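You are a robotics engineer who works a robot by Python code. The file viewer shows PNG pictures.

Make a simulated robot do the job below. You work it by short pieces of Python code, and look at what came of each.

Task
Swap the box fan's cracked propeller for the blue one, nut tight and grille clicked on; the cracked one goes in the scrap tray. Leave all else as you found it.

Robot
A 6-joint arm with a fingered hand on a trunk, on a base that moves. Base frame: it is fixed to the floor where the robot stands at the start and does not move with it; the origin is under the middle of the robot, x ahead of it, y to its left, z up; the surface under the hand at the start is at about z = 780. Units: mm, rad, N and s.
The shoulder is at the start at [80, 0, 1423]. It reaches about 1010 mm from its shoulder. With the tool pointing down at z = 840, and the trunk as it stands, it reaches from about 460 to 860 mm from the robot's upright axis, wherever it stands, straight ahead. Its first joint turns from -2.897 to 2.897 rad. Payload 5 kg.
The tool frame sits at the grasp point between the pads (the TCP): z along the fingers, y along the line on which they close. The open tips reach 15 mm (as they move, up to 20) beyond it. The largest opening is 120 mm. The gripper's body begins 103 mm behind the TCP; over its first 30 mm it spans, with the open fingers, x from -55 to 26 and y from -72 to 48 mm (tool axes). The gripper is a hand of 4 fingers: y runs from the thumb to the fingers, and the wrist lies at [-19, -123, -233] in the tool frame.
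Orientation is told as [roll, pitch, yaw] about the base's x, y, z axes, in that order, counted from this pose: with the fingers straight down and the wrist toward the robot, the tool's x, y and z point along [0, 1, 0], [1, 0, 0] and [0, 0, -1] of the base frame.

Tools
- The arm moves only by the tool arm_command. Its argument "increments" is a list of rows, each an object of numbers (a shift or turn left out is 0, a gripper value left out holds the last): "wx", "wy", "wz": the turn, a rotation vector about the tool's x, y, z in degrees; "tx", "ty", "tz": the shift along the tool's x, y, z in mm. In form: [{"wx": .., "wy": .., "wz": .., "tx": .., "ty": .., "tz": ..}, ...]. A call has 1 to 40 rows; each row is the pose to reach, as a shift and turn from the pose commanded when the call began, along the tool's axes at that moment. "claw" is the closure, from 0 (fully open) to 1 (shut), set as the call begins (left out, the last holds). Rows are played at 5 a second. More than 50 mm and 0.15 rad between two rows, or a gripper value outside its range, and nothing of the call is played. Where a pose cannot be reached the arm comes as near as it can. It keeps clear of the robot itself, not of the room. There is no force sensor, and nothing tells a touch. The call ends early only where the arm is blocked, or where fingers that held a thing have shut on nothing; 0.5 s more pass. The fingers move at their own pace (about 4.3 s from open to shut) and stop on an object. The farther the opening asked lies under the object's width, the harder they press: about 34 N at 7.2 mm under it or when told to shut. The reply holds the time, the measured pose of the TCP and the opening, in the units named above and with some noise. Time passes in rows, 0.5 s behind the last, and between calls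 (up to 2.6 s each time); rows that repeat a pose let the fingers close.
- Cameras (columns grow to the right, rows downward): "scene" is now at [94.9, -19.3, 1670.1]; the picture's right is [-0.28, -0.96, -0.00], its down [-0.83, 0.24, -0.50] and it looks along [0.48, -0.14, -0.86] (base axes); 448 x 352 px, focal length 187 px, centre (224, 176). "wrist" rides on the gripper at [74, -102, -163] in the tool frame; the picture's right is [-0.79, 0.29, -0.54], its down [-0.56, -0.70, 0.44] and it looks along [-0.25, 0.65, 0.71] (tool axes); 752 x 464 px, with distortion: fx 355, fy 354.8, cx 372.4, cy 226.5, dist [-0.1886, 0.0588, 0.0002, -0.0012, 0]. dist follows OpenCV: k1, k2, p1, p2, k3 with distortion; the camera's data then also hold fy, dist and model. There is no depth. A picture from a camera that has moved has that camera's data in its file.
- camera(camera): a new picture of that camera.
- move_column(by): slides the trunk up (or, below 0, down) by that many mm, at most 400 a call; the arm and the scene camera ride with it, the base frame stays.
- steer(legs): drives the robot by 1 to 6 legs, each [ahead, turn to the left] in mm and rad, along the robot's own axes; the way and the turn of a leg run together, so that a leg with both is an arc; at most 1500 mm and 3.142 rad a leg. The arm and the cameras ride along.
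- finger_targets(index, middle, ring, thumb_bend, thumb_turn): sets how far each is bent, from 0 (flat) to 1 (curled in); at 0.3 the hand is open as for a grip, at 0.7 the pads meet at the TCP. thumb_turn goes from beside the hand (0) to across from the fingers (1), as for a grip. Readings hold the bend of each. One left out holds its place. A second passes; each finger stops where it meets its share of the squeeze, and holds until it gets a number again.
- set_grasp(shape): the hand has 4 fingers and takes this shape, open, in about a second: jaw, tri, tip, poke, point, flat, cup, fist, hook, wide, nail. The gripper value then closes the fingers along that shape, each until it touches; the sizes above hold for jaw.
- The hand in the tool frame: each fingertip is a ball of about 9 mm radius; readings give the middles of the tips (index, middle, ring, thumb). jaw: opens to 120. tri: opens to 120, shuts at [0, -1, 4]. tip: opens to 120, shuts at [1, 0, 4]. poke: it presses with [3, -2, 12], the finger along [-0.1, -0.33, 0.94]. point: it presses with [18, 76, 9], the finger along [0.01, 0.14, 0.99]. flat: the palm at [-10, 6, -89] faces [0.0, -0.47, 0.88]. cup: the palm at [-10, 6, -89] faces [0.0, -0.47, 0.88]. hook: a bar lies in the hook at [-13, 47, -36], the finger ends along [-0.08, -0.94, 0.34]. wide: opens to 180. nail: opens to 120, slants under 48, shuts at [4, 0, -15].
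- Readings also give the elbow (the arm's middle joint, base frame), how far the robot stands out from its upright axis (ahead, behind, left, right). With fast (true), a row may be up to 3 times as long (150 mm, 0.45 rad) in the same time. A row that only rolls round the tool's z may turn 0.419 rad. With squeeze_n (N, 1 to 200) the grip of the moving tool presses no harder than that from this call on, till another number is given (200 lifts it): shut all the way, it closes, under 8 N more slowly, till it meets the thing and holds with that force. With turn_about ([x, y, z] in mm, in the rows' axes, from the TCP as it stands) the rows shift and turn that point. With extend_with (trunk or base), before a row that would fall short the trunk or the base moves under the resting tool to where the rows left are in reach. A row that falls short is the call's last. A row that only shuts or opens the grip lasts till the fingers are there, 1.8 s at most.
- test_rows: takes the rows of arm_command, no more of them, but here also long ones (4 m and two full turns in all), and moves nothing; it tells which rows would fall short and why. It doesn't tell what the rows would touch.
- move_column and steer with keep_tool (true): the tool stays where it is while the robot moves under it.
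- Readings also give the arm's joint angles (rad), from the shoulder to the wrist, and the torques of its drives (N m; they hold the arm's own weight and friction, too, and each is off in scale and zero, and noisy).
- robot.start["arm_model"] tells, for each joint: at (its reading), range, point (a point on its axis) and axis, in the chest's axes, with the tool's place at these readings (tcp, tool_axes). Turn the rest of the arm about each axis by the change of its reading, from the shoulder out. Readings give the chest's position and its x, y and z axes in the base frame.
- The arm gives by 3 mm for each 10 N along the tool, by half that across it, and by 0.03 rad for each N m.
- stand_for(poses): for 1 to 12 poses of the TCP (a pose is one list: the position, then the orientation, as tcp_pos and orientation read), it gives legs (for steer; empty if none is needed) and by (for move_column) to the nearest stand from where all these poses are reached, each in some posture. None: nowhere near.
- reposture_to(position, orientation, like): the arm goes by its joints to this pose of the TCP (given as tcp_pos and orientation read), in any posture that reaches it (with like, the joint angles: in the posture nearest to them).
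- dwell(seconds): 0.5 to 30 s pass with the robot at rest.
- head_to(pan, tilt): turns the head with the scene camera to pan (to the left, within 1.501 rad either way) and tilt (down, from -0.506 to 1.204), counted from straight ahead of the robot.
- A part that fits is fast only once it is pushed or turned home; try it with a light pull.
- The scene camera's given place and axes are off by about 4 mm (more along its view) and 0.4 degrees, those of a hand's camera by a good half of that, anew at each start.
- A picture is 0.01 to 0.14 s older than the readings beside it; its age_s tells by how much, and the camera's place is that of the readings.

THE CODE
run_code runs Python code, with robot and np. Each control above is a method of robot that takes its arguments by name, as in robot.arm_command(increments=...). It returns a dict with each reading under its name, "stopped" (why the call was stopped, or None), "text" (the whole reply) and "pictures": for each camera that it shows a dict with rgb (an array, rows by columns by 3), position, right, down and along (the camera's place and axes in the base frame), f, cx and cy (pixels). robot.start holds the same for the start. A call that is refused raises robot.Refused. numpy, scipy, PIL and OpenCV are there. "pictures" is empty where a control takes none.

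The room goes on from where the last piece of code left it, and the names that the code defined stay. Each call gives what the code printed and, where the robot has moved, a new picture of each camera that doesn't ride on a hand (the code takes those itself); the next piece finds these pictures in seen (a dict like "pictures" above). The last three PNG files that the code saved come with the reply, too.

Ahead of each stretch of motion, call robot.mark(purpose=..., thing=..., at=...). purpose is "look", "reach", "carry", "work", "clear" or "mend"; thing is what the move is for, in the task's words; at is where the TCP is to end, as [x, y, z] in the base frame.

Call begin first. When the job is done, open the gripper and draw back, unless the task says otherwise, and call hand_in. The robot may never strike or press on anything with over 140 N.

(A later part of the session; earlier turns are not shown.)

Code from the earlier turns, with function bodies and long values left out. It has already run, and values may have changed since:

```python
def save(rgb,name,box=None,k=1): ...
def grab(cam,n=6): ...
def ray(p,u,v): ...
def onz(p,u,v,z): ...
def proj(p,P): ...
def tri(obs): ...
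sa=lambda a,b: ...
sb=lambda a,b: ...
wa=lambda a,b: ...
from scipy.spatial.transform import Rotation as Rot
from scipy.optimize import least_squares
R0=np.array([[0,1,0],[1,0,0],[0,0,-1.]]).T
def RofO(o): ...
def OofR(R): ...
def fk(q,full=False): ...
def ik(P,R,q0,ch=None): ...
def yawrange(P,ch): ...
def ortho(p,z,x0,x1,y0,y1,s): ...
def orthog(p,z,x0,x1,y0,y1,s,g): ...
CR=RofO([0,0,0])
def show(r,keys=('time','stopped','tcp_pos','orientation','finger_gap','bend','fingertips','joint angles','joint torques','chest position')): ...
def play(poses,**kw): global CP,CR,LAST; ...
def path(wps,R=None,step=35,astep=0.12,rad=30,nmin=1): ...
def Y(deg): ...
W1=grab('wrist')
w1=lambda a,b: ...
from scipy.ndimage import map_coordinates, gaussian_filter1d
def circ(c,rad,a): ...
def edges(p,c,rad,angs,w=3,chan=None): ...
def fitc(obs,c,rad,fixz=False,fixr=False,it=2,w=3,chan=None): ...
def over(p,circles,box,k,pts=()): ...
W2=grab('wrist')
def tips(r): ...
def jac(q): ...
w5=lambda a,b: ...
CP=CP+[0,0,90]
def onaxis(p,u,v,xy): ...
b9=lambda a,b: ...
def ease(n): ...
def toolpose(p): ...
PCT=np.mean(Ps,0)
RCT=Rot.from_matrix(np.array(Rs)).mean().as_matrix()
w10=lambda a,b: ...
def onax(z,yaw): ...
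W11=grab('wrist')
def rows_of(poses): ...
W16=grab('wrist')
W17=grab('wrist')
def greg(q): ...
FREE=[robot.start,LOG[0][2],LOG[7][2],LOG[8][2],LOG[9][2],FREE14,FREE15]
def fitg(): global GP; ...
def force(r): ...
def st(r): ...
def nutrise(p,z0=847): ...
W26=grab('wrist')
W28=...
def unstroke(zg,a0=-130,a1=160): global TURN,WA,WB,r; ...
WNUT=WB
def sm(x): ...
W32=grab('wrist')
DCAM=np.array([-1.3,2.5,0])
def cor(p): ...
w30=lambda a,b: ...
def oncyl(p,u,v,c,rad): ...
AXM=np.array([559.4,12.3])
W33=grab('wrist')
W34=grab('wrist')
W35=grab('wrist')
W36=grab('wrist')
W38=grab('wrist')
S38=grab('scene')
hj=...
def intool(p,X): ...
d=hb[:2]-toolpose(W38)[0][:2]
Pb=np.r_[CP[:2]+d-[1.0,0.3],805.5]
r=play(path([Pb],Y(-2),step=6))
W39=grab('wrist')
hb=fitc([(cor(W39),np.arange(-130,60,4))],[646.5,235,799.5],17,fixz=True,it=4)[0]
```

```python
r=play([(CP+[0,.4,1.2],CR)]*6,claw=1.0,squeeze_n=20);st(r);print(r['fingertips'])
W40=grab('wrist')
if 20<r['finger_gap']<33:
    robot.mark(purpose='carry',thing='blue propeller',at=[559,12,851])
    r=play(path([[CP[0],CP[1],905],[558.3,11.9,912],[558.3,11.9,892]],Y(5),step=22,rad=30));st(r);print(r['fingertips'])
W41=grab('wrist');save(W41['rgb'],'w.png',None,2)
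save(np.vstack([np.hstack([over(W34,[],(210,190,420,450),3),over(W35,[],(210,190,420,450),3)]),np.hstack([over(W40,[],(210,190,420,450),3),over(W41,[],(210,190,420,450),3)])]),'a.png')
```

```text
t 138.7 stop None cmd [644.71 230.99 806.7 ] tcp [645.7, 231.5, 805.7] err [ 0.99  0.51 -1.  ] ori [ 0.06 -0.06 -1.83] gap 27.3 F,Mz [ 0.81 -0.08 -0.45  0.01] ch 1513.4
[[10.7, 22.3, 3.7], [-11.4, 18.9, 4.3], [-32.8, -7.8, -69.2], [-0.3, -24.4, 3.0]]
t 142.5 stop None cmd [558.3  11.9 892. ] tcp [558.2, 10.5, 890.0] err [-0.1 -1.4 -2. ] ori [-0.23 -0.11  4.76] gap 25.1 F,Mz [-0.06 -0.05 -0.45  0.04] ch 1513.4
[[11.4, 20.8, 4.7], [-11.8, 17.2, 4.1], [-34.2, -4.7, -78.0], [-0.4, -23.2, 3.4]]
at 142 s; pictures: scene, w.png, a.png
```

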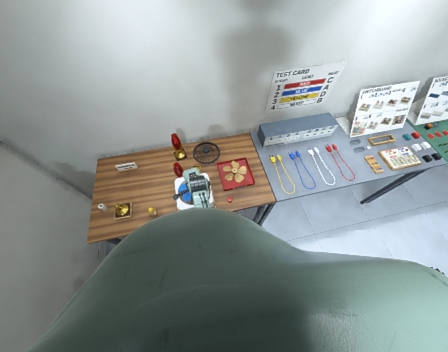

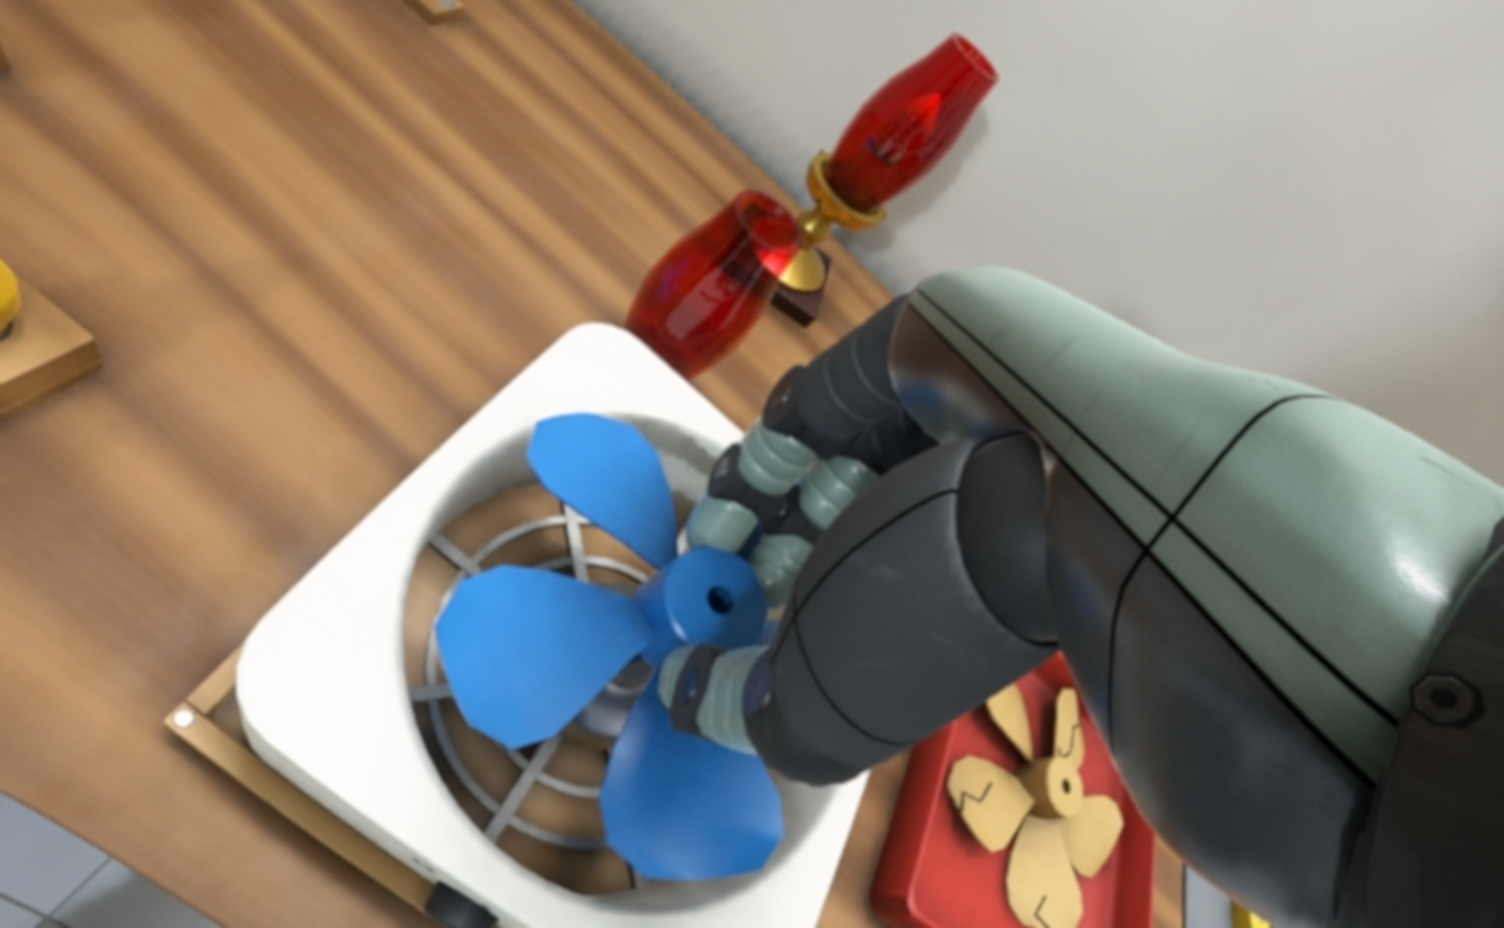

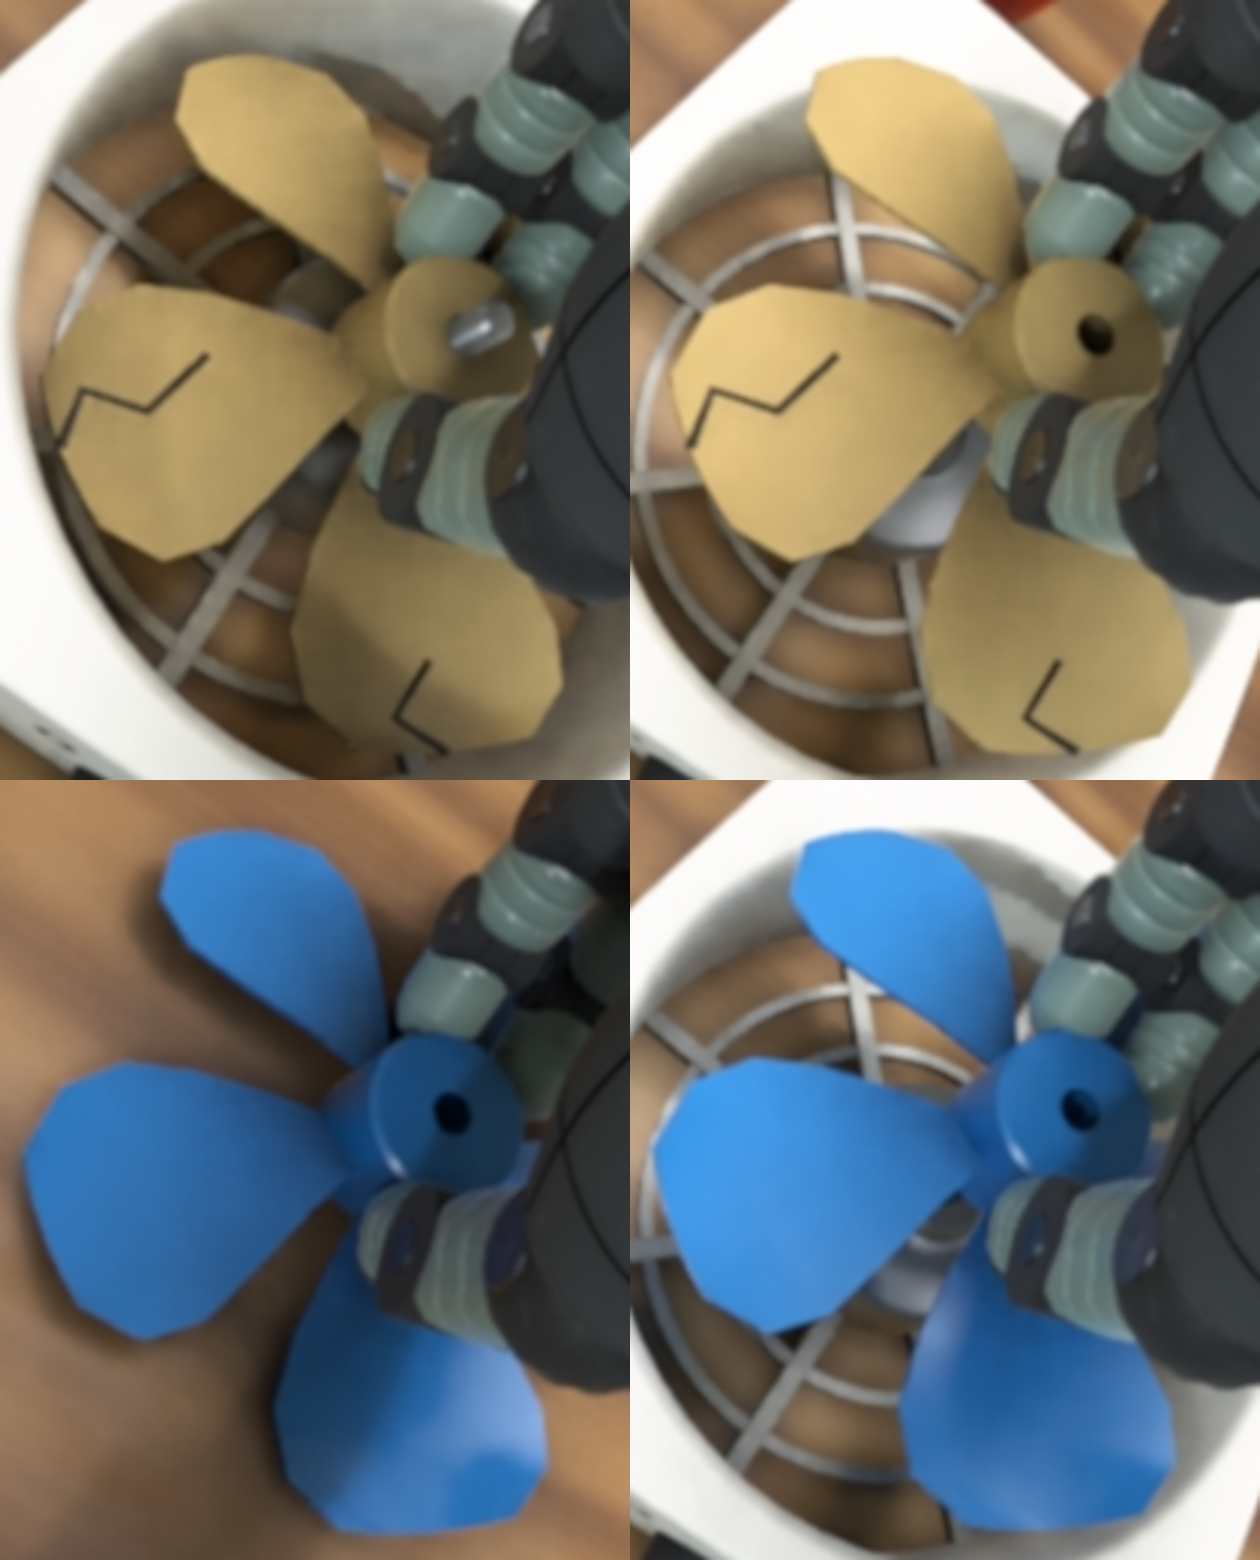

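```python
def astool(p):
    # picture re-expressed in a frame fixed to the tool (yaw 0 axes, TCP at origin)
    q=dict(p);Rc=R0@RCT;q['position']=R0@(PCT+DCAM);q['right'],q['down'],q['along']=Rc.T;return q
def snap(p,uv,n,w=3,chan=None):
    s=np.arange(-w,w+.01,.1);im=p['rgb'].astype(float);xy=uv+s[:,None]*n
    pr=np.array([map_coordinates(im[...,k],[xy[:,1],xy[:,0]],order=1,mode='nearest') for k in range(3)])
    g=gaussian_filter1d(pr,6,axis=1,order=1,mode='nearest')
    g=np.linalg.norm(g,axis=0) if chan is None else np.abs(np.array(chan)@g)
    i=np.argmax(g);return s[i],(g[i] if 3<i<len(s)-4 else 0)
T35=astool(W35);T41=astool(W41);T40=astool(W40);T34=astool(W34)
px=lambda a,b:np.array([210+(a-630)/3-.5,190+b/3-.5])
zt=-4.4
polys=[[(985,275,-11),(900,218,-11),(832,167,-13),(806,118,-16),(817,72,-19),(880,56,-22),(955,75,-25),(995,120,-25),(1018,205,-23)],
[(985,408,-11),(915,478,-11),(855,540,-13),(793,560,-16),(725,527,-19),(690,450,-21),(672,385,-22),(702,320,-25),(770,284,-25),(870,295,-23),(945,328,-21)],
[(1165,568,-11),(1187,622,-13),(1192,682,-16),(1162,735,-19),(1070,754,-21),(985,748,-22),(935,705,-25),(921,632,-25),(943,540,-23),(968,485,-21)]]
segs=[]
for pl in polys:
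    V=[onz(T35,*px(a,b),zt+z) for a,b,z in pl]
    for a,b in zip(V[:-1],V[1:]):
        for f in (.25,.5,.75): segs.append((a+(b-a)*f,(b-a)/np.linalg.norm(b-a)))
h35=fitc([(T35,np.arange(-60,150,4))],[0,0.4,zt],17,fixz=True,it=3)[0];print(h35)
for a in np.radians(np.arange(-60,150,8)): segs.append((circ(h35[:3],h35[3],np.array([a]))[0],np.array([-np.sin(a),np.cos(a),0])))
def nrm(p,X,t):
    u=proj(p,X)[0];d=proj(p,X+.1*t)[0]-u;n=np.array([d[1],-d[0]]);return u,n/np.linalg.norm(n)
M=[]
for X,t in segs:
    u,n=nrm(T35,X,t);s_,g=snap(T35,u,n,2.5)
    if g>.4:M.append((onz(T35,*(u+s_*n),X[2]),t))
print(len(M),len(segs))
def fitpose(p,M,c,x0,ws=(5,3,2,2)):
    x=np.array(x0,float)
    tf=lambda x,X:Rot.from_rotvec(np.radians(x[3:])).apply(X-c)+c+x[:3]
    Xs=np.array([m[0] for m in M])
    for w in ws:
        tg=[];ns=[];ok=[]
        for X,t in M:
            u,n=nrm(p,tf(x,X),t);s_,g=snap(p,u,n,w);tg.append(u+s_*n);ns.append(n);ok.append(g>.4)
        tg,ns,ok=map(np.array,(tg,ns,ok))
        s=least_squares(lambda x:((proj(p,tf(x,Xs))-tg)*ns).sum(1)[ok],x,loss='cauchy',f_scale=.5);x=s.x
    return x,np.median(np.abs(s.fun)).round(2),ok.sum()
cb=h35[:3]-[0,0,24]
for n,p,x0 in (('34',T34,[0]*6),('40',T40,[0,2.5,0,0,0,0]),('41',T41,[0,2.5,0,0,0,0])):print(n,'hub bottom shift, tilt',fitpose(p,M,cb,x0))
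def opening(p):
    q=cor(p);P_,R_=toolpose(p);yaw=np.degrees(OofR(R_))[2]
    o=fitc([(q,np.r_[np.arange(0,30,3),np.arange(68,215,3)]+yaw)],[*AXM,847],83.1,w=4,it=3,fixr=True)
    o2=fitc([(q,np.r_[np.arange(0,30,3),np.arange(68,215,3)]+yaw)],[*AXM,847],83.1,w=4,it=3,fixz=True)
    return o[0][:3]-P_,o[1],o2[0][:3]-P_,o2[0][3]
for n,p in (('33',W33),('34',W34),('35',W35),('41',W41)):print(n,opening(p),toolpose(p)[0])
```

```text
[-0.14  0.44 -4.4  16.85]
108 108
34 hub bottom shift, tilt (array([ 0.12,  0.05,  0.35, -0.18, -0.32,  0.11]), np.float64(0.22), np.int64(105))
40 hub bottom shift, tilt (array([-1.06,  2.96,  0.76, -0.31, -1.39,  0.28]), np.float64(0.29), np.int64(108))
41 hub bottom shift, tilt (array([-0.33,  3.04, -0.02, -0.95, -1.56, -0.41]), np.float64(0.34), np.int64(108))
33 (array([-0.62,  0.43, -2.84]), np.float64(0.13), array([-0.01,  0.07, -3.78]), np.float64(83.57355886680267)) [560.26  11.9  850.78]
34 (array([ 0.56,  0.08, -2.56]), np.float64(0.19), array([ 0.84, -0.06, -3.  ]), np.float64(83.30591936771977)) [558.23  13.5  850.  ]
35 (array([  0.01,  -0.54, -53.96]), np.float64(0.25), array([  0.77,  -0.97, -55.5 ]), np.float64(83.68408968874157)) [557.86  12.73 902.5 ]
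41 (array([  1.09,   0.87, -43.45]), np.float64(0.23), array([  0.93,   0.87, -42.99]), np.float64(83.0466772294355)) [558.7   10.89 889.99]
at 142 s; pictures: none, as the robot has not moved
```

```python
Rb=Rot.from_rotvec(np.radians([.6,.8,0])).as_matrix()@Y(5)
xy=CP[:2]+[1.4,-2.4]
r=play([(np.r_[xy,z],Rb) for z in (891,889,886,883,880,877)]);st(r)
W42=grab('wrist');print(fitpose(astool(W42),M,cb,[0,3,0,-1,-1.5,0]),opening(W42))
W43=W42
if force(r)[2]<5:
    r=play([(np.r_[xy,z],Rb) for z in (873,868,863,858,854,851,849)]);st(r)
    W43=grab('wrist');print(fitpose(astool(W43),M,cb,[0,3,0,-1,-1.5,0]),opening(W43))
save(np.hstack([over(W42,[],(300,240,420,360),6),over(W43,[],(300,240,420,360),6)]),'a.png');save(W43['rgb'],'w.png',None,2)
```

```text
t 144.0 stop None cmd [559.7   9.5 877. ] tcp [560.2, 8.8, 876.3] err [ 0.5 -0.7 -0.7] ori [0.63 0.69 4.81] gap 23.7 F,Mz [-1.09 -0.64  0.25  0.06] ch 1513.4
(array([-0.57,  3.03,  0.01, -0.98, -1.44,  0.66]), np.float64(0.35), np.int64(108)) (array([ -0.81,   2.8 , -29.41]), np.float64(0.2), array([ -0.67,   2.73, -29.68]), np.float64(83.20409921718336))
t 145.8 stop None cmd [559.7   9.5 849. ] tcp [559.8, 9.9, 850.0] err [0.1 0.4 1. ] ori [0.63 0.57 4.81] gap 24.3 F,Mz [-0.93 -2.21  2.71 -0.01] ch 1513.5
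(array([-0.88,  2.64,  0.27, -0.79, -1.35,  1.11]), np.float64(0.31), np.int64(108)) (array([-1.11,  2.46, -2.66]), np.float64(0.15), array([-1.38,  2.62, -2.23]), np.float64(82.87730494412587))
at 146 s; pictures: scene, a.png, w.png
```

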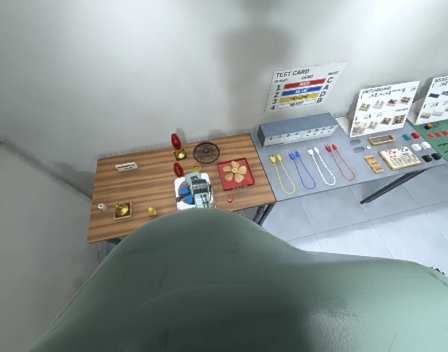

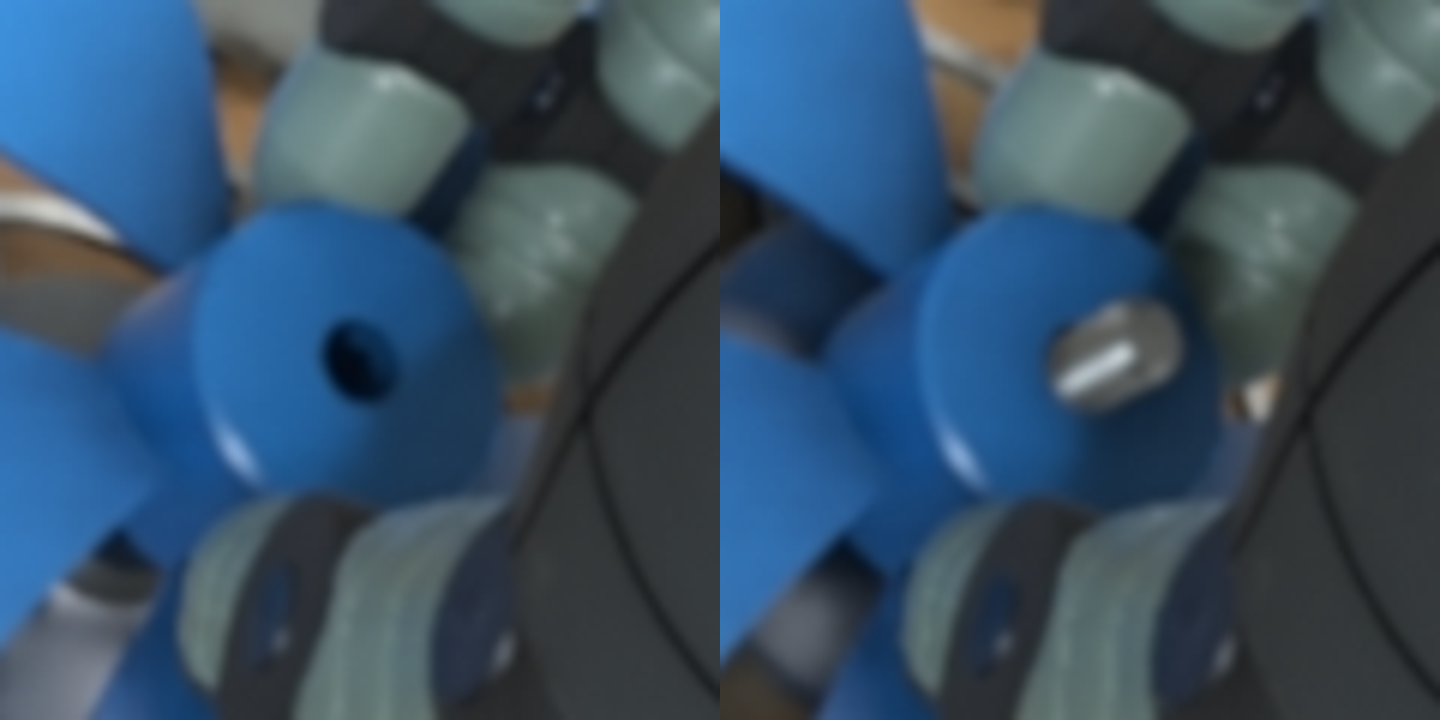

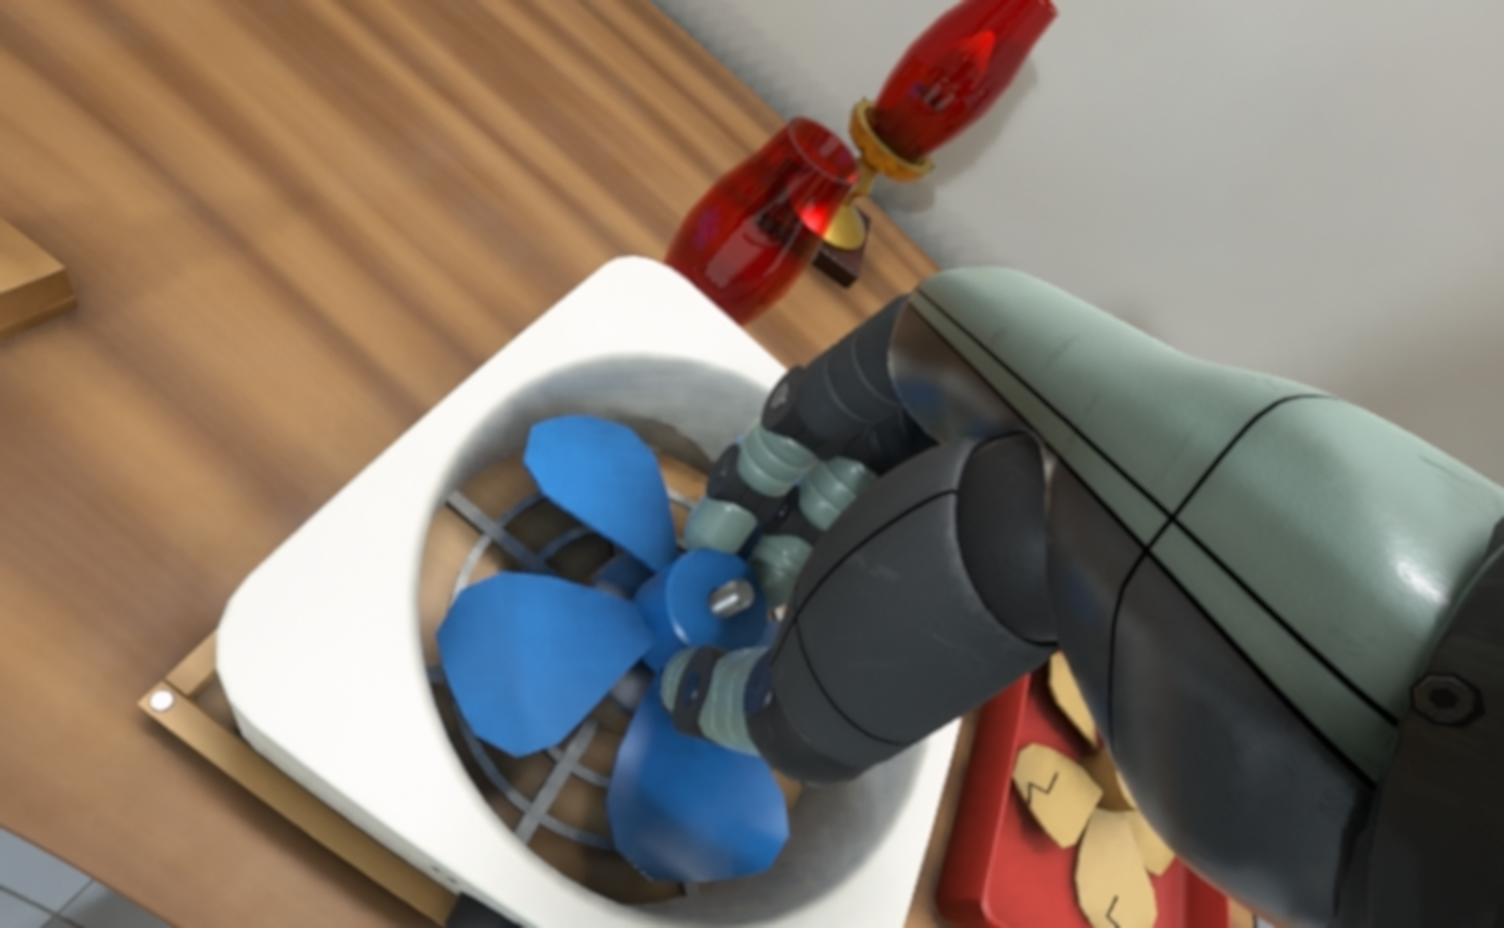

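```python
robot.mark(purpose='work',thing='blue propeller',at=[559.7,9.5,849])
r=play([(np.r_[xy,z],Rb) for z in (847.5,846)]);st(r)
W44=grab('wrist');print(fitpose(astool(W44),M,cb,[0,3,0,-1,-1.5,0]),opening(W44))
robot.mark(purpose='clear',thing='blue propeller',at=[559.7,9.5,895])
r=play([(np.r_[xy,z],Rb) for z in (848,849.5,850.5,851,852,853)],claw=0.6);st(r)
W45=grab('wrist')
assert r['finger_gap']>33
robot.mark(purpose='reach',thing='nut',at=[475,-170,796])
r=play(path([[*xy,900],[475,-170,895],[475,-170,797]],Y(-15),step=26,rad=35));st(r)
W46=grab('wrist');save(W46['rgb'],'w.png',None,1.5)
save(np.hstack([over(W45,[],(300,240,420,360),4),over(W32,[],(300,240,420,360),4),over(W46,[],(300,240,420,360),4)]),'a.png')
```

```text
t 146.5 stop None cmd [559.7   9.5 846. ] tcp [559.9, 9.8, 849.7] err [0.2 0.3 3.7] ori [0.63 0.46 4.76] gap 24.8 F,Mz [-5.27 -2.89 11.44  0.06] ch 1513.4
(array([-1.11,  2.81,  0.58, -0.66, -1.46,  1.29]), np.float64(0.3), np.int64(108)) (array([-1.18,  2.69, -2.59]), np.float64(0.12), array([-1.53,  2.9 , -2.03]), np.float64(82.8137191134819))
t 148.0 stop None cmd [559.7   9.5 853. ] tcp [561.4, 10.7, 851.8] err [ 1.7  1.2 -1.2] ori [0.57 0.69 4.93] gap 50.6 F,Mz [-0.04 -0.13  0.33  0.05] ch 1513.2
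t 151.2 stop None cmd [ 475. -170.  797.] tcp [476.7, -167.6, 796.5] err [ 1.7  2.4 -0.5] ori [  0.11   0.17 -15.18] gap 50.6 F,Mz [ 0.79 -0.22 -0.87  0.09] ch 1513.2
at 151 s; pictures: scene, w.png, a.png
```

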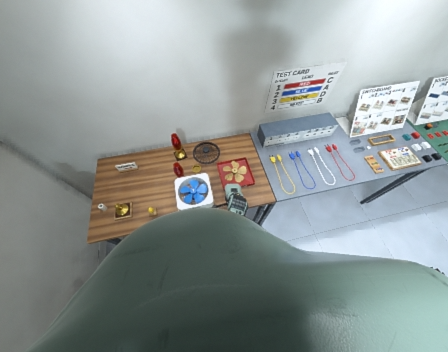

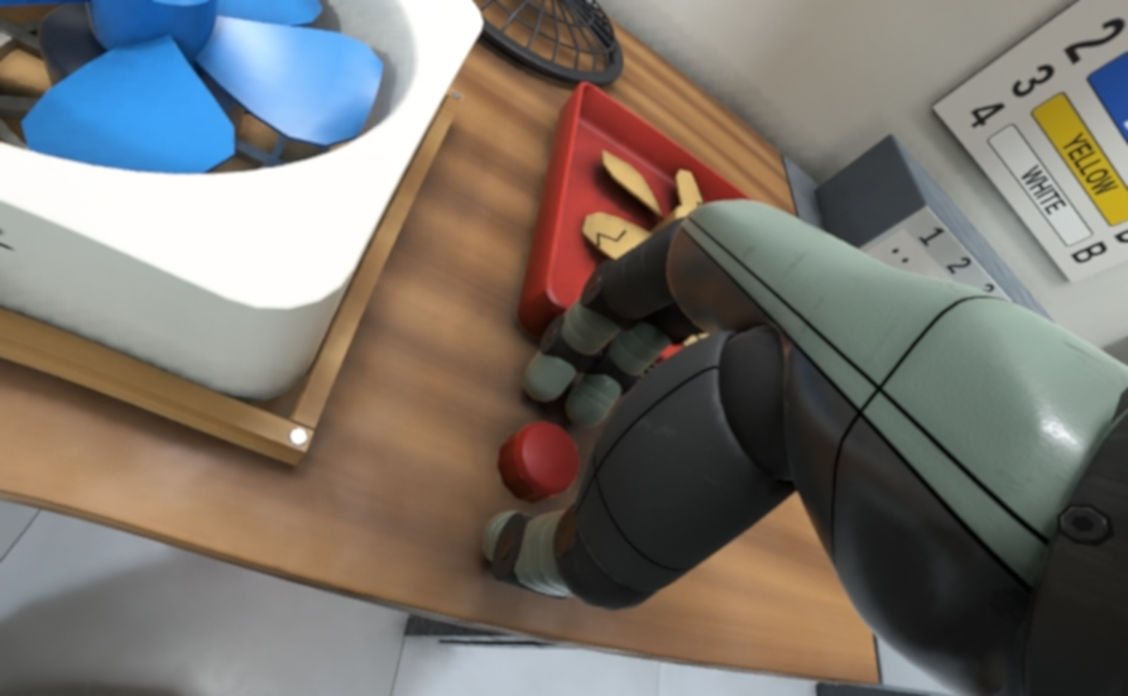

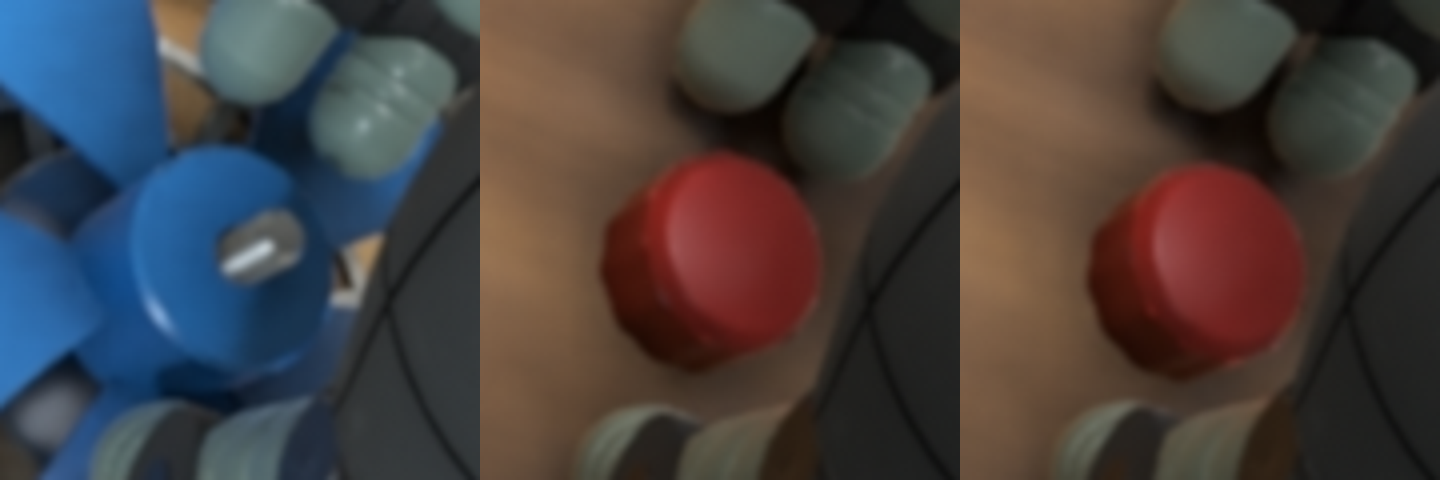

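```python
r=play([(np.array([474.2,-171.4,796]),Y(-15))]*6,claw=1.0,squeeze_n=22);st(r);print(r['fingertips'])
W47=grab('wrist')
assert 15<r['finger_gap']<30
robot.mark(purpose='carry',thing='nut',at=[559,12,872])
P0=CP.copy();P1=onax(884,135)[0]
ps=[(P0+[0,0,5],Y(-15))]
for x in ease(24):
    xy=P0[:2]+(P1[:2]-P0[:2])*sm((x-.22)/.72)
    z=801+(895-801)*np.sin(np.pi/2*min(1,x/.36))-(895-884)*sm((x-.7)/.3)
    ps.append((np.r_[xy,z],Y(-15+150*max(0,(x-.08)/.92))))
t=robot.test_rows(increments=rows_of(ps))['text'];print(t)
if t.startswith('every'):
    r=play(ps);st(r);print(r['fingertips'])
    W48=grab('wrist');save(W48['rgb'],'w.png',None,1.5)
    save(np.hstack([over(WNUT,[],(310,250,410,350),5),over(W47,[],(310,250,410,350),5),over(W48,[],(310,250,410,350),5)]),'a.png')
    def nutin(p):
        T=astool(p)
        b=fitc([(T,np.arange(60,165,3))],[0,0,-19],14.8,fixz=True,fixr=True,it=3,chan=[1,-.5,-.5])[0]
        t=fitc([(T,np.arange(-90,50,3))],[0,0,-3.5],14.2,fixz=True,fixr=True,it=3,chan=[1,-.5,-.5])[0]
        return b[:2],t[:2]
    for n,p in (('26',W26),('28',W28),('nut',WNUT),('48',W48)):print(n,nutin(p),opening(p),toolpose(p)[0])
    print(nutin(W47))
```

```text
t 152.9 stop None cmd [ 474.2 -171.4  796. ] tcp [475.4, -170.1, 795.9] err [ 1.2  1.3 -0.1] ori [  0.06   0.06 -15.07] gap 22.7 F,Mz [ 0.69 -0.32 -0.01  0.03] ch 1513.2
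[[10.5, 19.5, 5.3], [-11.9, 19.1, 5.1], [-33.3, -8.8, -66.2], [0.1, -23.9, 3.2]]
every row is in reach
fingertips at the last pose, as now bent (base frame): [[539.0, 18.0, 878.0], [556.0, 34.0, 878.0], [590.0, 29.0, 949.0], [578.0, -5.0, 879.0]]
t 158.2 stop None cmd [560.08  10.92 884.  ] tcp [561.5, 12.9, 884.0] err [1.42 1.98 0.  ] ori [ -0.17  -0.11 134.99] gap 20.9 F,Mz [ 0.52  0.15 -0.08 -0.  ] ch 1513.2
[[12.3, 18.3, 4.2], [-12.2, 18.9, 4.2], [-32.6, -4.9, -77.3], [-0.4, -20.5, 2.9]]
26 (array([0.82, 0.55]), array([0.79, 0.48])) (array([  0.22,  -1.24, -20.23]), np.float64(0.18), array([  0.24,  -1.24, -20.2 ]), np.float64(83.07811547411795)) [559.33  12.64 867.2 ]
28 (array([-0.54,  0.88]), array([-0.89,  1.21])) (array([ -0.3 ,  -0.51, -21.75]), np.float64(0.19), array([ -0.79,   0.2 , -23.03]), np.float64(83.68198304597026)) [559.42  11.3  870.03]
nut (array([ 0.09, -0.31]), array([-0.14,  0.02])) (array([ -0.15,   0.35, -25.69]), np.float64(0.22), array([ -0.77,   1.28, -27.4 ]), np.float64(83.85072963202545)) [558.12  11.94 874.4 ]
48 (array([-0.21, -0.44]), array([-0.18, -0.39])) (array([ -0.89,  -0.21, -36.51]), np.float64(0.18), array([ -0.89,  -0.17, -36.57]), np.float64(83.12775205863764)) [559.06  12.23 883.57]
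(array([-0.84, -0.67]), array([-1.85,  0.14]))
at 158 s; pictures: scene, w.png, a.png
```

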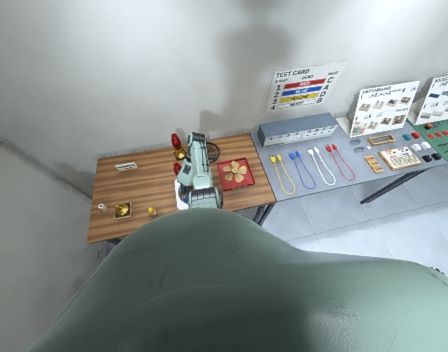

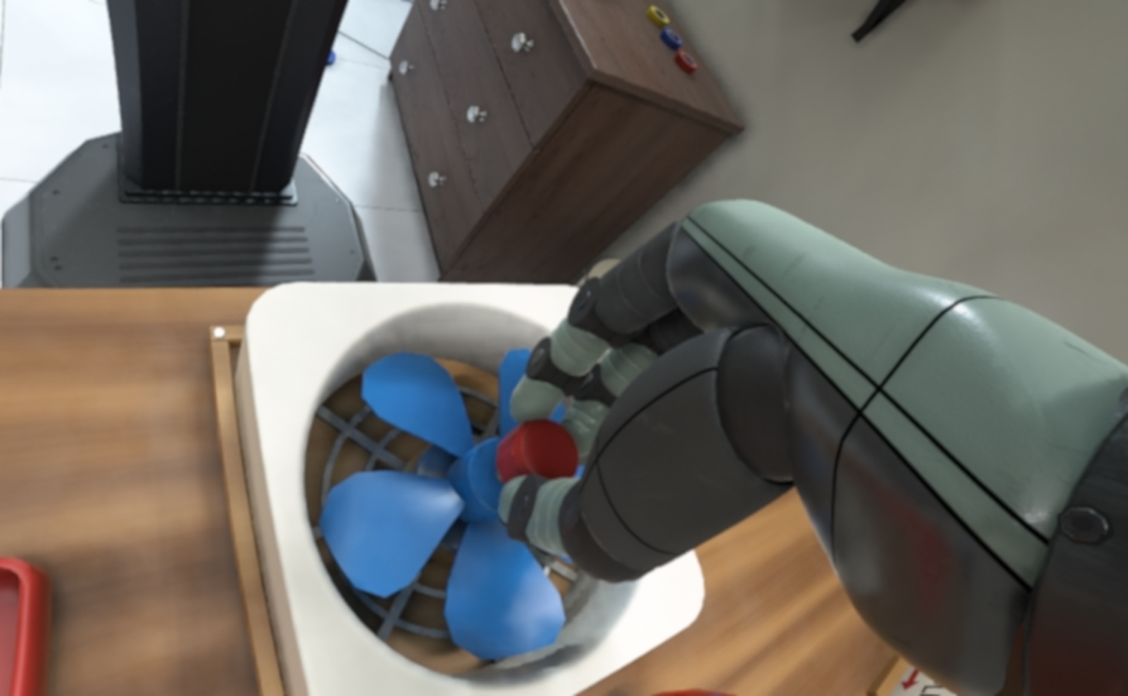

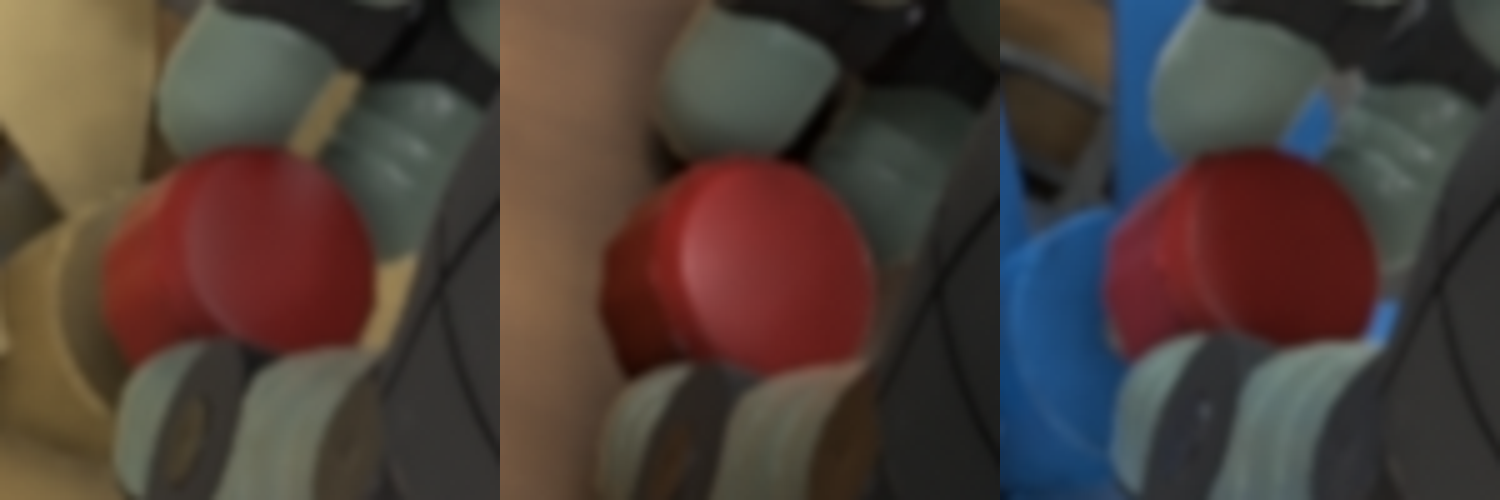

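```python
ps=[(np.array([559.4,10.8,z]),Y(135)) for z in (882.5,880,877.5,875.5)]+[(np.array([559.4+.7*x,10.8+.4*x,875.5-6*x]),Y(135+30*x)) for x in ease(6)]
t=robot.test_rows(increments=rows_of(ps))['text'];print(t)
if t.startswith('every'):
    r=play(ps);st(r);print(r['joint angles'])
    W49=grab('wrist');print(nutin(W49),opening(W49),nutrise(W49,852))
    save(np.hstack([over(W28,[],(310,250,410,350),5),over(WNUT,[],(310,250,410,350),5),over(W49,[],(310,250,410,350),5)]),'a.png')
```

```text
every row is in reach
fingertips at the last pose, as now bent (base frame): [[540.0, 5.0, 865.0], [545.0, 29.0, 865.0], [574.0, 43.0, 946.0], [580.0, 7.0, 866.0]]
t 160.5 stop None cmd [560.1  11.2 869.5] tcp [561.9, 13.9, 870.1] err [1.8 2.7 0.6] ori [ -0.23  -0.17 164.67] gap 21.2 F,Mz [ 0.82  2.71  2.9  -0.23] ch 1514.3
[0.003, 0.672, 0.0, 0.667, 0.175, -1.965, -2.864]
(array([0.16, 1.11]), array([0.06, 1.26])) (array([ -0.72,  -0.53, -22.03]), np.float64(0.24), array([ -1.87,   0.87, -24.72]), np.float64(84.31040930132083)) (array([560.17,   9.97]), array([0.12, 0.1 , 2.19]))
at 161 s; pictures: scene, a.png
```

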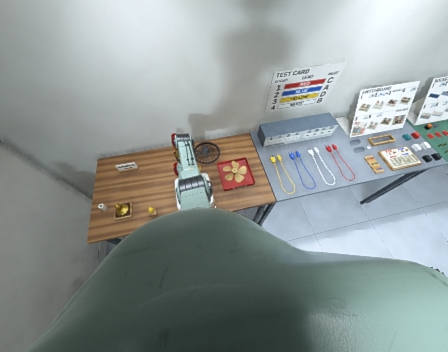

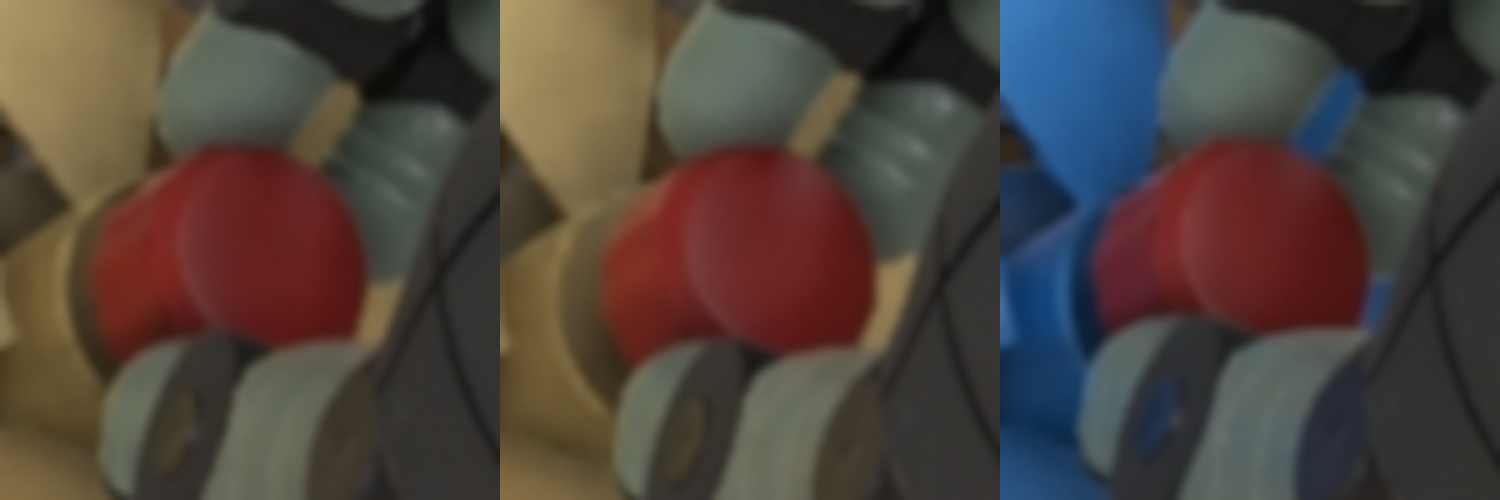

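```python
robot.mark(purpose='work',thing='nut',at=[559,12,868])
AXC=np.array([559.3,11.6])
r=play([onax(869.5-2*min(1,3*x),165-165*x) for x in ease(23)]);st(r);print(r['fingertips'])
W50=grab('wrist');print(nutin(W50),nutrise(W50,851))
W51=W50
if abs(force(r)[3])<.3:
    ps=[onax(867.5-.5*x+5*sm((x-.75)/.25),-130*x) for x in ease(19)]
    t=robot.test_rows(increments=rows_of(ps))['text'];assert t.startswith('every'),t
    r=play(ps);st(r);print(r['fingertips'])
    W51=grab('wrist');print(nutin(W51),nutrise(W51,850))
save(np.hstack([over(W50,[],(310,250,410,350),6),over(W51,[],(310,250,410,350),6)]),'a.png')
```

```text
t 165.4 stop None cmd [558.2  11.6 867.5] tcp [559.0, 11.3, 870.4] err [ 0.8 -0.3  2.9] ori [-0.34 -0.34  0.4 ] gap 21.6 F,Mz [-2.35  0.21  6.95  0.11] ch 1513.8
[[11.8, 17.3, 3.4], [-11.8, 17.8, 3.4], [-32.6, -4.9, -77.3], [-0.2, -20.2, 3.1]]
(array([-0.07, -0.38]), array([-0.23, -0.76])) (array([556.49,  13.94]), array([-0.22, -0.31,  3.63]))
t 169.5 stop None cmd [560.01  12.44 872.  ] tcp [562.1, 13.0, 869.2] err [ 2.09  0.56 -2.8 ] ori [  -0.11   -0.06 -129.77] gap 21.2 F,Mz [ 0.12  0.05 -4.65  0.02] ch 1513.5
[[11.8, 17.3, 3.4], [-12.0, 19.1, 4.9], [-32.6, -4.9, -77.3], [-0.2, -20.2, 3.1]]
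(array([-0.16, -0.36]), array([-0.53, -0.5 ])) (array([562.82,  11.83]), array([-0.03,  0.13,  2.75]))
at 170 s; pictures: scene, a.png
```

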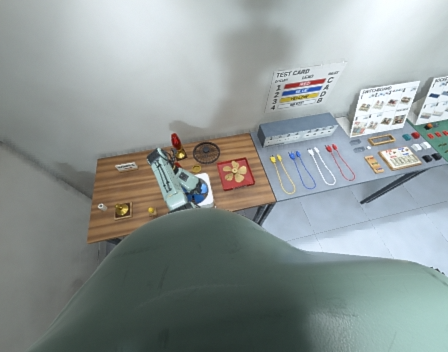

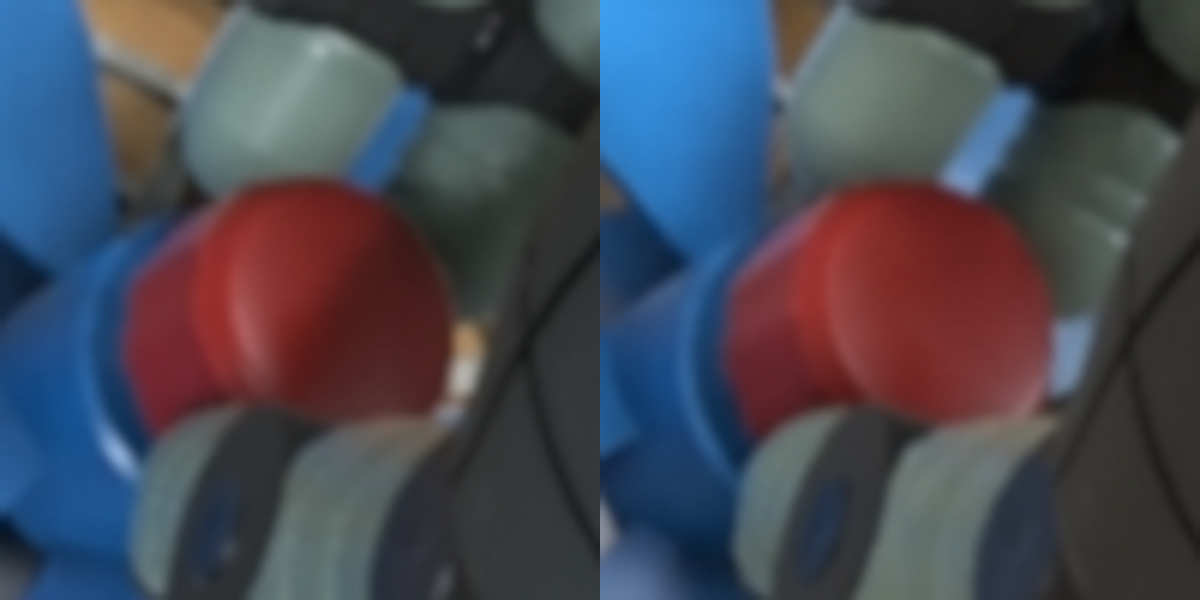

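```python
def windup(zg,a0=165,sq=25):
    global r,WA
    robot.mark(purpose='reach',thing='nut',at=[559,12,zg])
    y0=np.degrees(OofR(CR))[2]
    Pc=onax(zg,y0)[0]
    ps=[(Pc,Y(y0))]*5+[(Pc,Y(y0+(a0-4-y0)*x)) for x in ease(max(8,int(round((a0-y0)/14))))]+[onax(zg,a0)]
    t=robot.test_rows(increments=rows_of(ps))['text'];assert t.startswith('every'),t
    r=play(ps,claw=0.66);st(r);FREE.append(r)
    WA=grab('wrist');print(nutrise(WA,zg-19))
    robot.mark(purpose='work',thing='nut',at=[559,12,zg-1.2])
    r=play([(CP.copy(),CR)],claw=1.0,squeeze_n=sq);st(r)
def screw(a1,z1,deg=7.6):
    global r,WB
    y0=np.degrees(OofR(CR))[2];z0=CP[2]
    n=int(np.ceil(abs(y0-a1)/deg+1.9))
    ps=[onax(z0+(z1-z0)*x,y0+(a1-y0)*x) for x in ease(max(4,min(n,40)))]
    t=robot.test_rows(increments=rows_of(ps))['text'];assert t.startswith('every'),t
    r=play(ps);st(r);print('j7',r['joint torques'][6],r['fingertips'])
    WB=grab('wrist');print(nutrise(WB,z1-19))
windup(869);screw(-135,867.6);Wa=WB
assert abs(force(r)[3])<.25
windup(867.7);screw(-135,866.3)
save(np.hstack([over(Wa,[],(310,250,410,350),6),over(WB,[],(310,250,410,350),6)]),'a.png')
```

```text
t 175.6 stop None cmd [560.36  11.32 869.  ] tcp [561.8, 14.2, 868.0] err [ 1.44  2.88 -1.  ] ori [ -0.06   0.   165.24] gap 41.6 F,Mz [-0.07  0.07 -0.18  0.03] ch 1514.1
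(array([559.98,  11.16]), array([0.11, 0.1 , 0.76]))
t 177.3 stop None cmd [560.36  11.32 869.  ] tcp [561.5, 12.4, 867.8] err [ 1.14  1.08 -1.2 ] ori [  0.06   0.   165.13] gap 21.0 F,Mz [ 0.38 -0.16 -1.4   0.01] ch 1514.1
t 185.9 stop None cmd [560.08  12.38 867.6 ] tcp [560.8, 12.8, 865.9] err [ 0.72  0.42 -1.7 ] ori [   0.11   -0.23 -134.87] gap 19.3 F,Mz [-0.91  0.33 -0.42  0.06] ch 1512.8
j7 0.1 [[12.4, 17.9, 4.0], [-10.2, 18.2, 5.0], [-32.5, -4.9, -78.1], [-0.5, -20.2, 2.7]]
(array([564.07,  11.23]), array([-0.01,  0.06,  1.69]))
t 193.1 stop None cmd [560.36  11.32 867.7 ] tcp [560.7, 13.3, 866.8] err [ 0.34  1.98 -0.9 ] ori [ -0.34   0.   164.9 ] gap 42.2 F,Mz [-0.12  0.15  0.17  0.06] ch 1512.8
(array([560.71,  11.43]), array([ 0.07,  0.06, -0.2 ]))
t 194.8 stop None cmd [560.36  11.32 867.7 ] tcp [560.7, 13.0, 866.7] err [ 0.34  1.68 -1.  ] ori [ -0.29   0.   164.78] gap 21.6 F,Mz [-0.31  0.08 -0.53  0.08] ch 1512.8
t 203.3 stop None cmd [560.08  12.38 866.3 ] tcp [561.0, 12.7, 866.2] err [ 0.92  0.32 -0.1 ] ori [  -0.11   -0.17 -135.05] gap 20.2 F,Mz [-0.27  0.04  1.22 -0.03] ch 1512.8
j7 -0.01 [[11.9, 16.5, 5.1], [-11.7, 17.6, 4.2], [-33.5, -5.1, -77.8], [0.3, -21.4, 2.5]]
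(array([562.57,  12.49]), array([ 0.  , -0.03,  0.55]))
at 203 s; pictures: scene, a.png
```

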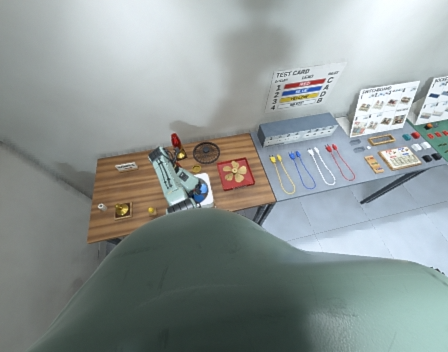

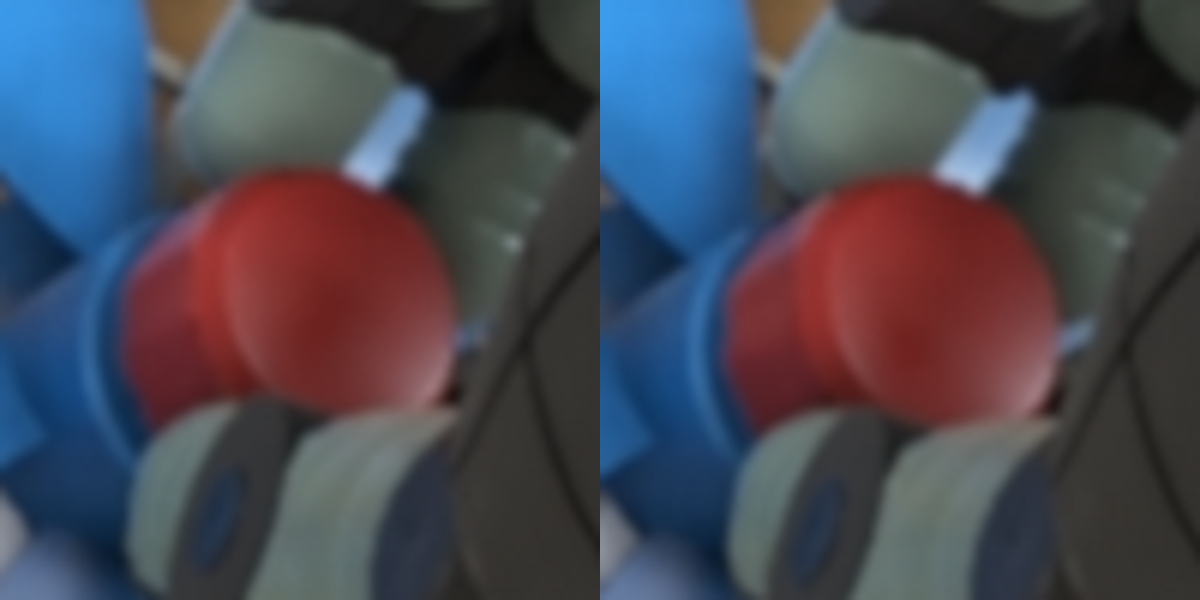

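```python
windup(866.5);screw(-135,865.2);Wa=WB
print(force(r))
save(np.hstack([over(W11,[],(310,250,410,350),5),over(W16,[],(310,250,410,350),5),over(WB,[],(310,250,410,350),5)]),'a.png')
if abs(force(r)[3])<.15:
    windup(865.3,sq=34)
```

```text
t 210.4 stop None cmd [560.36  11.32 866.5 ] tcp [561.6, 11.3, 865.6] err [ 1.24 -0.02 -0.9 ] ori [ -0.11   0.06 164.84] gap 41.2 F,Mz [0.22 0.36 0.16 0.07] ch 1512.8
(array([559.28,  10.48]), array([ 0.18,  0.15, -1.81]))
t 212.2 stop None cmd [560.36  11.32 866.5 ] tcp [560.8, 11.5, 865.1] err [ 0.44  0.18 -1.4 ] ori [  0.11   0.   164.73] gap 21.7 F,Mz [-0.04  0.23 -2.32  0.05] ch 1512.3
t 220.8 stop None cmd [560.08  12.38 865.2 ] tcp [561.7, 13.4, 864.3] err [ 1.62  1.02 -0.9 ] ori [  -0.11   -0.23 -135.1 ] gap 19.6 F,Mz [ 1.09 -0.53  0.73  0.1 ] ch 1512.3
j7 0.04 [[11.9, 16.9, 5.0], [-11.8, 19.0, 3.4], [-33.4, -6.2, -77.6], [-0.4, -21.3, 3.4]]
(array([562.37,  12.34]), array([ 0.03, -0.18, -0.26]))
[ 1.09 -0.53  0.73  0.1 ]
t 228.1 stop None cmd [560.36  11.32 865.3 ] tcp [562.1, 11.6, 864.2] err [ 1.74  0.28 -1.1 ] ori [ -0.23   0.06 165.18] gap 42.3 F,Mz [ 0.6  -0.1   0.23  0.09] ch 1512.3
(array([559.35,  10.16]), array([ 0.13,  0.11, -2.46]))
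t 229.8 stop None cmd [560.36  11.32 865.3 ] tcp [560.2, 12.2, 865.9] err [-0.16  0.88  0.6 ] ori [ -0.23   0.06 165.18] gap 20.8 F,Mz [-1.09  0.19 -0.54  0.  ] ch 1512.3
at 230 s; pictures: scene, a.png
```

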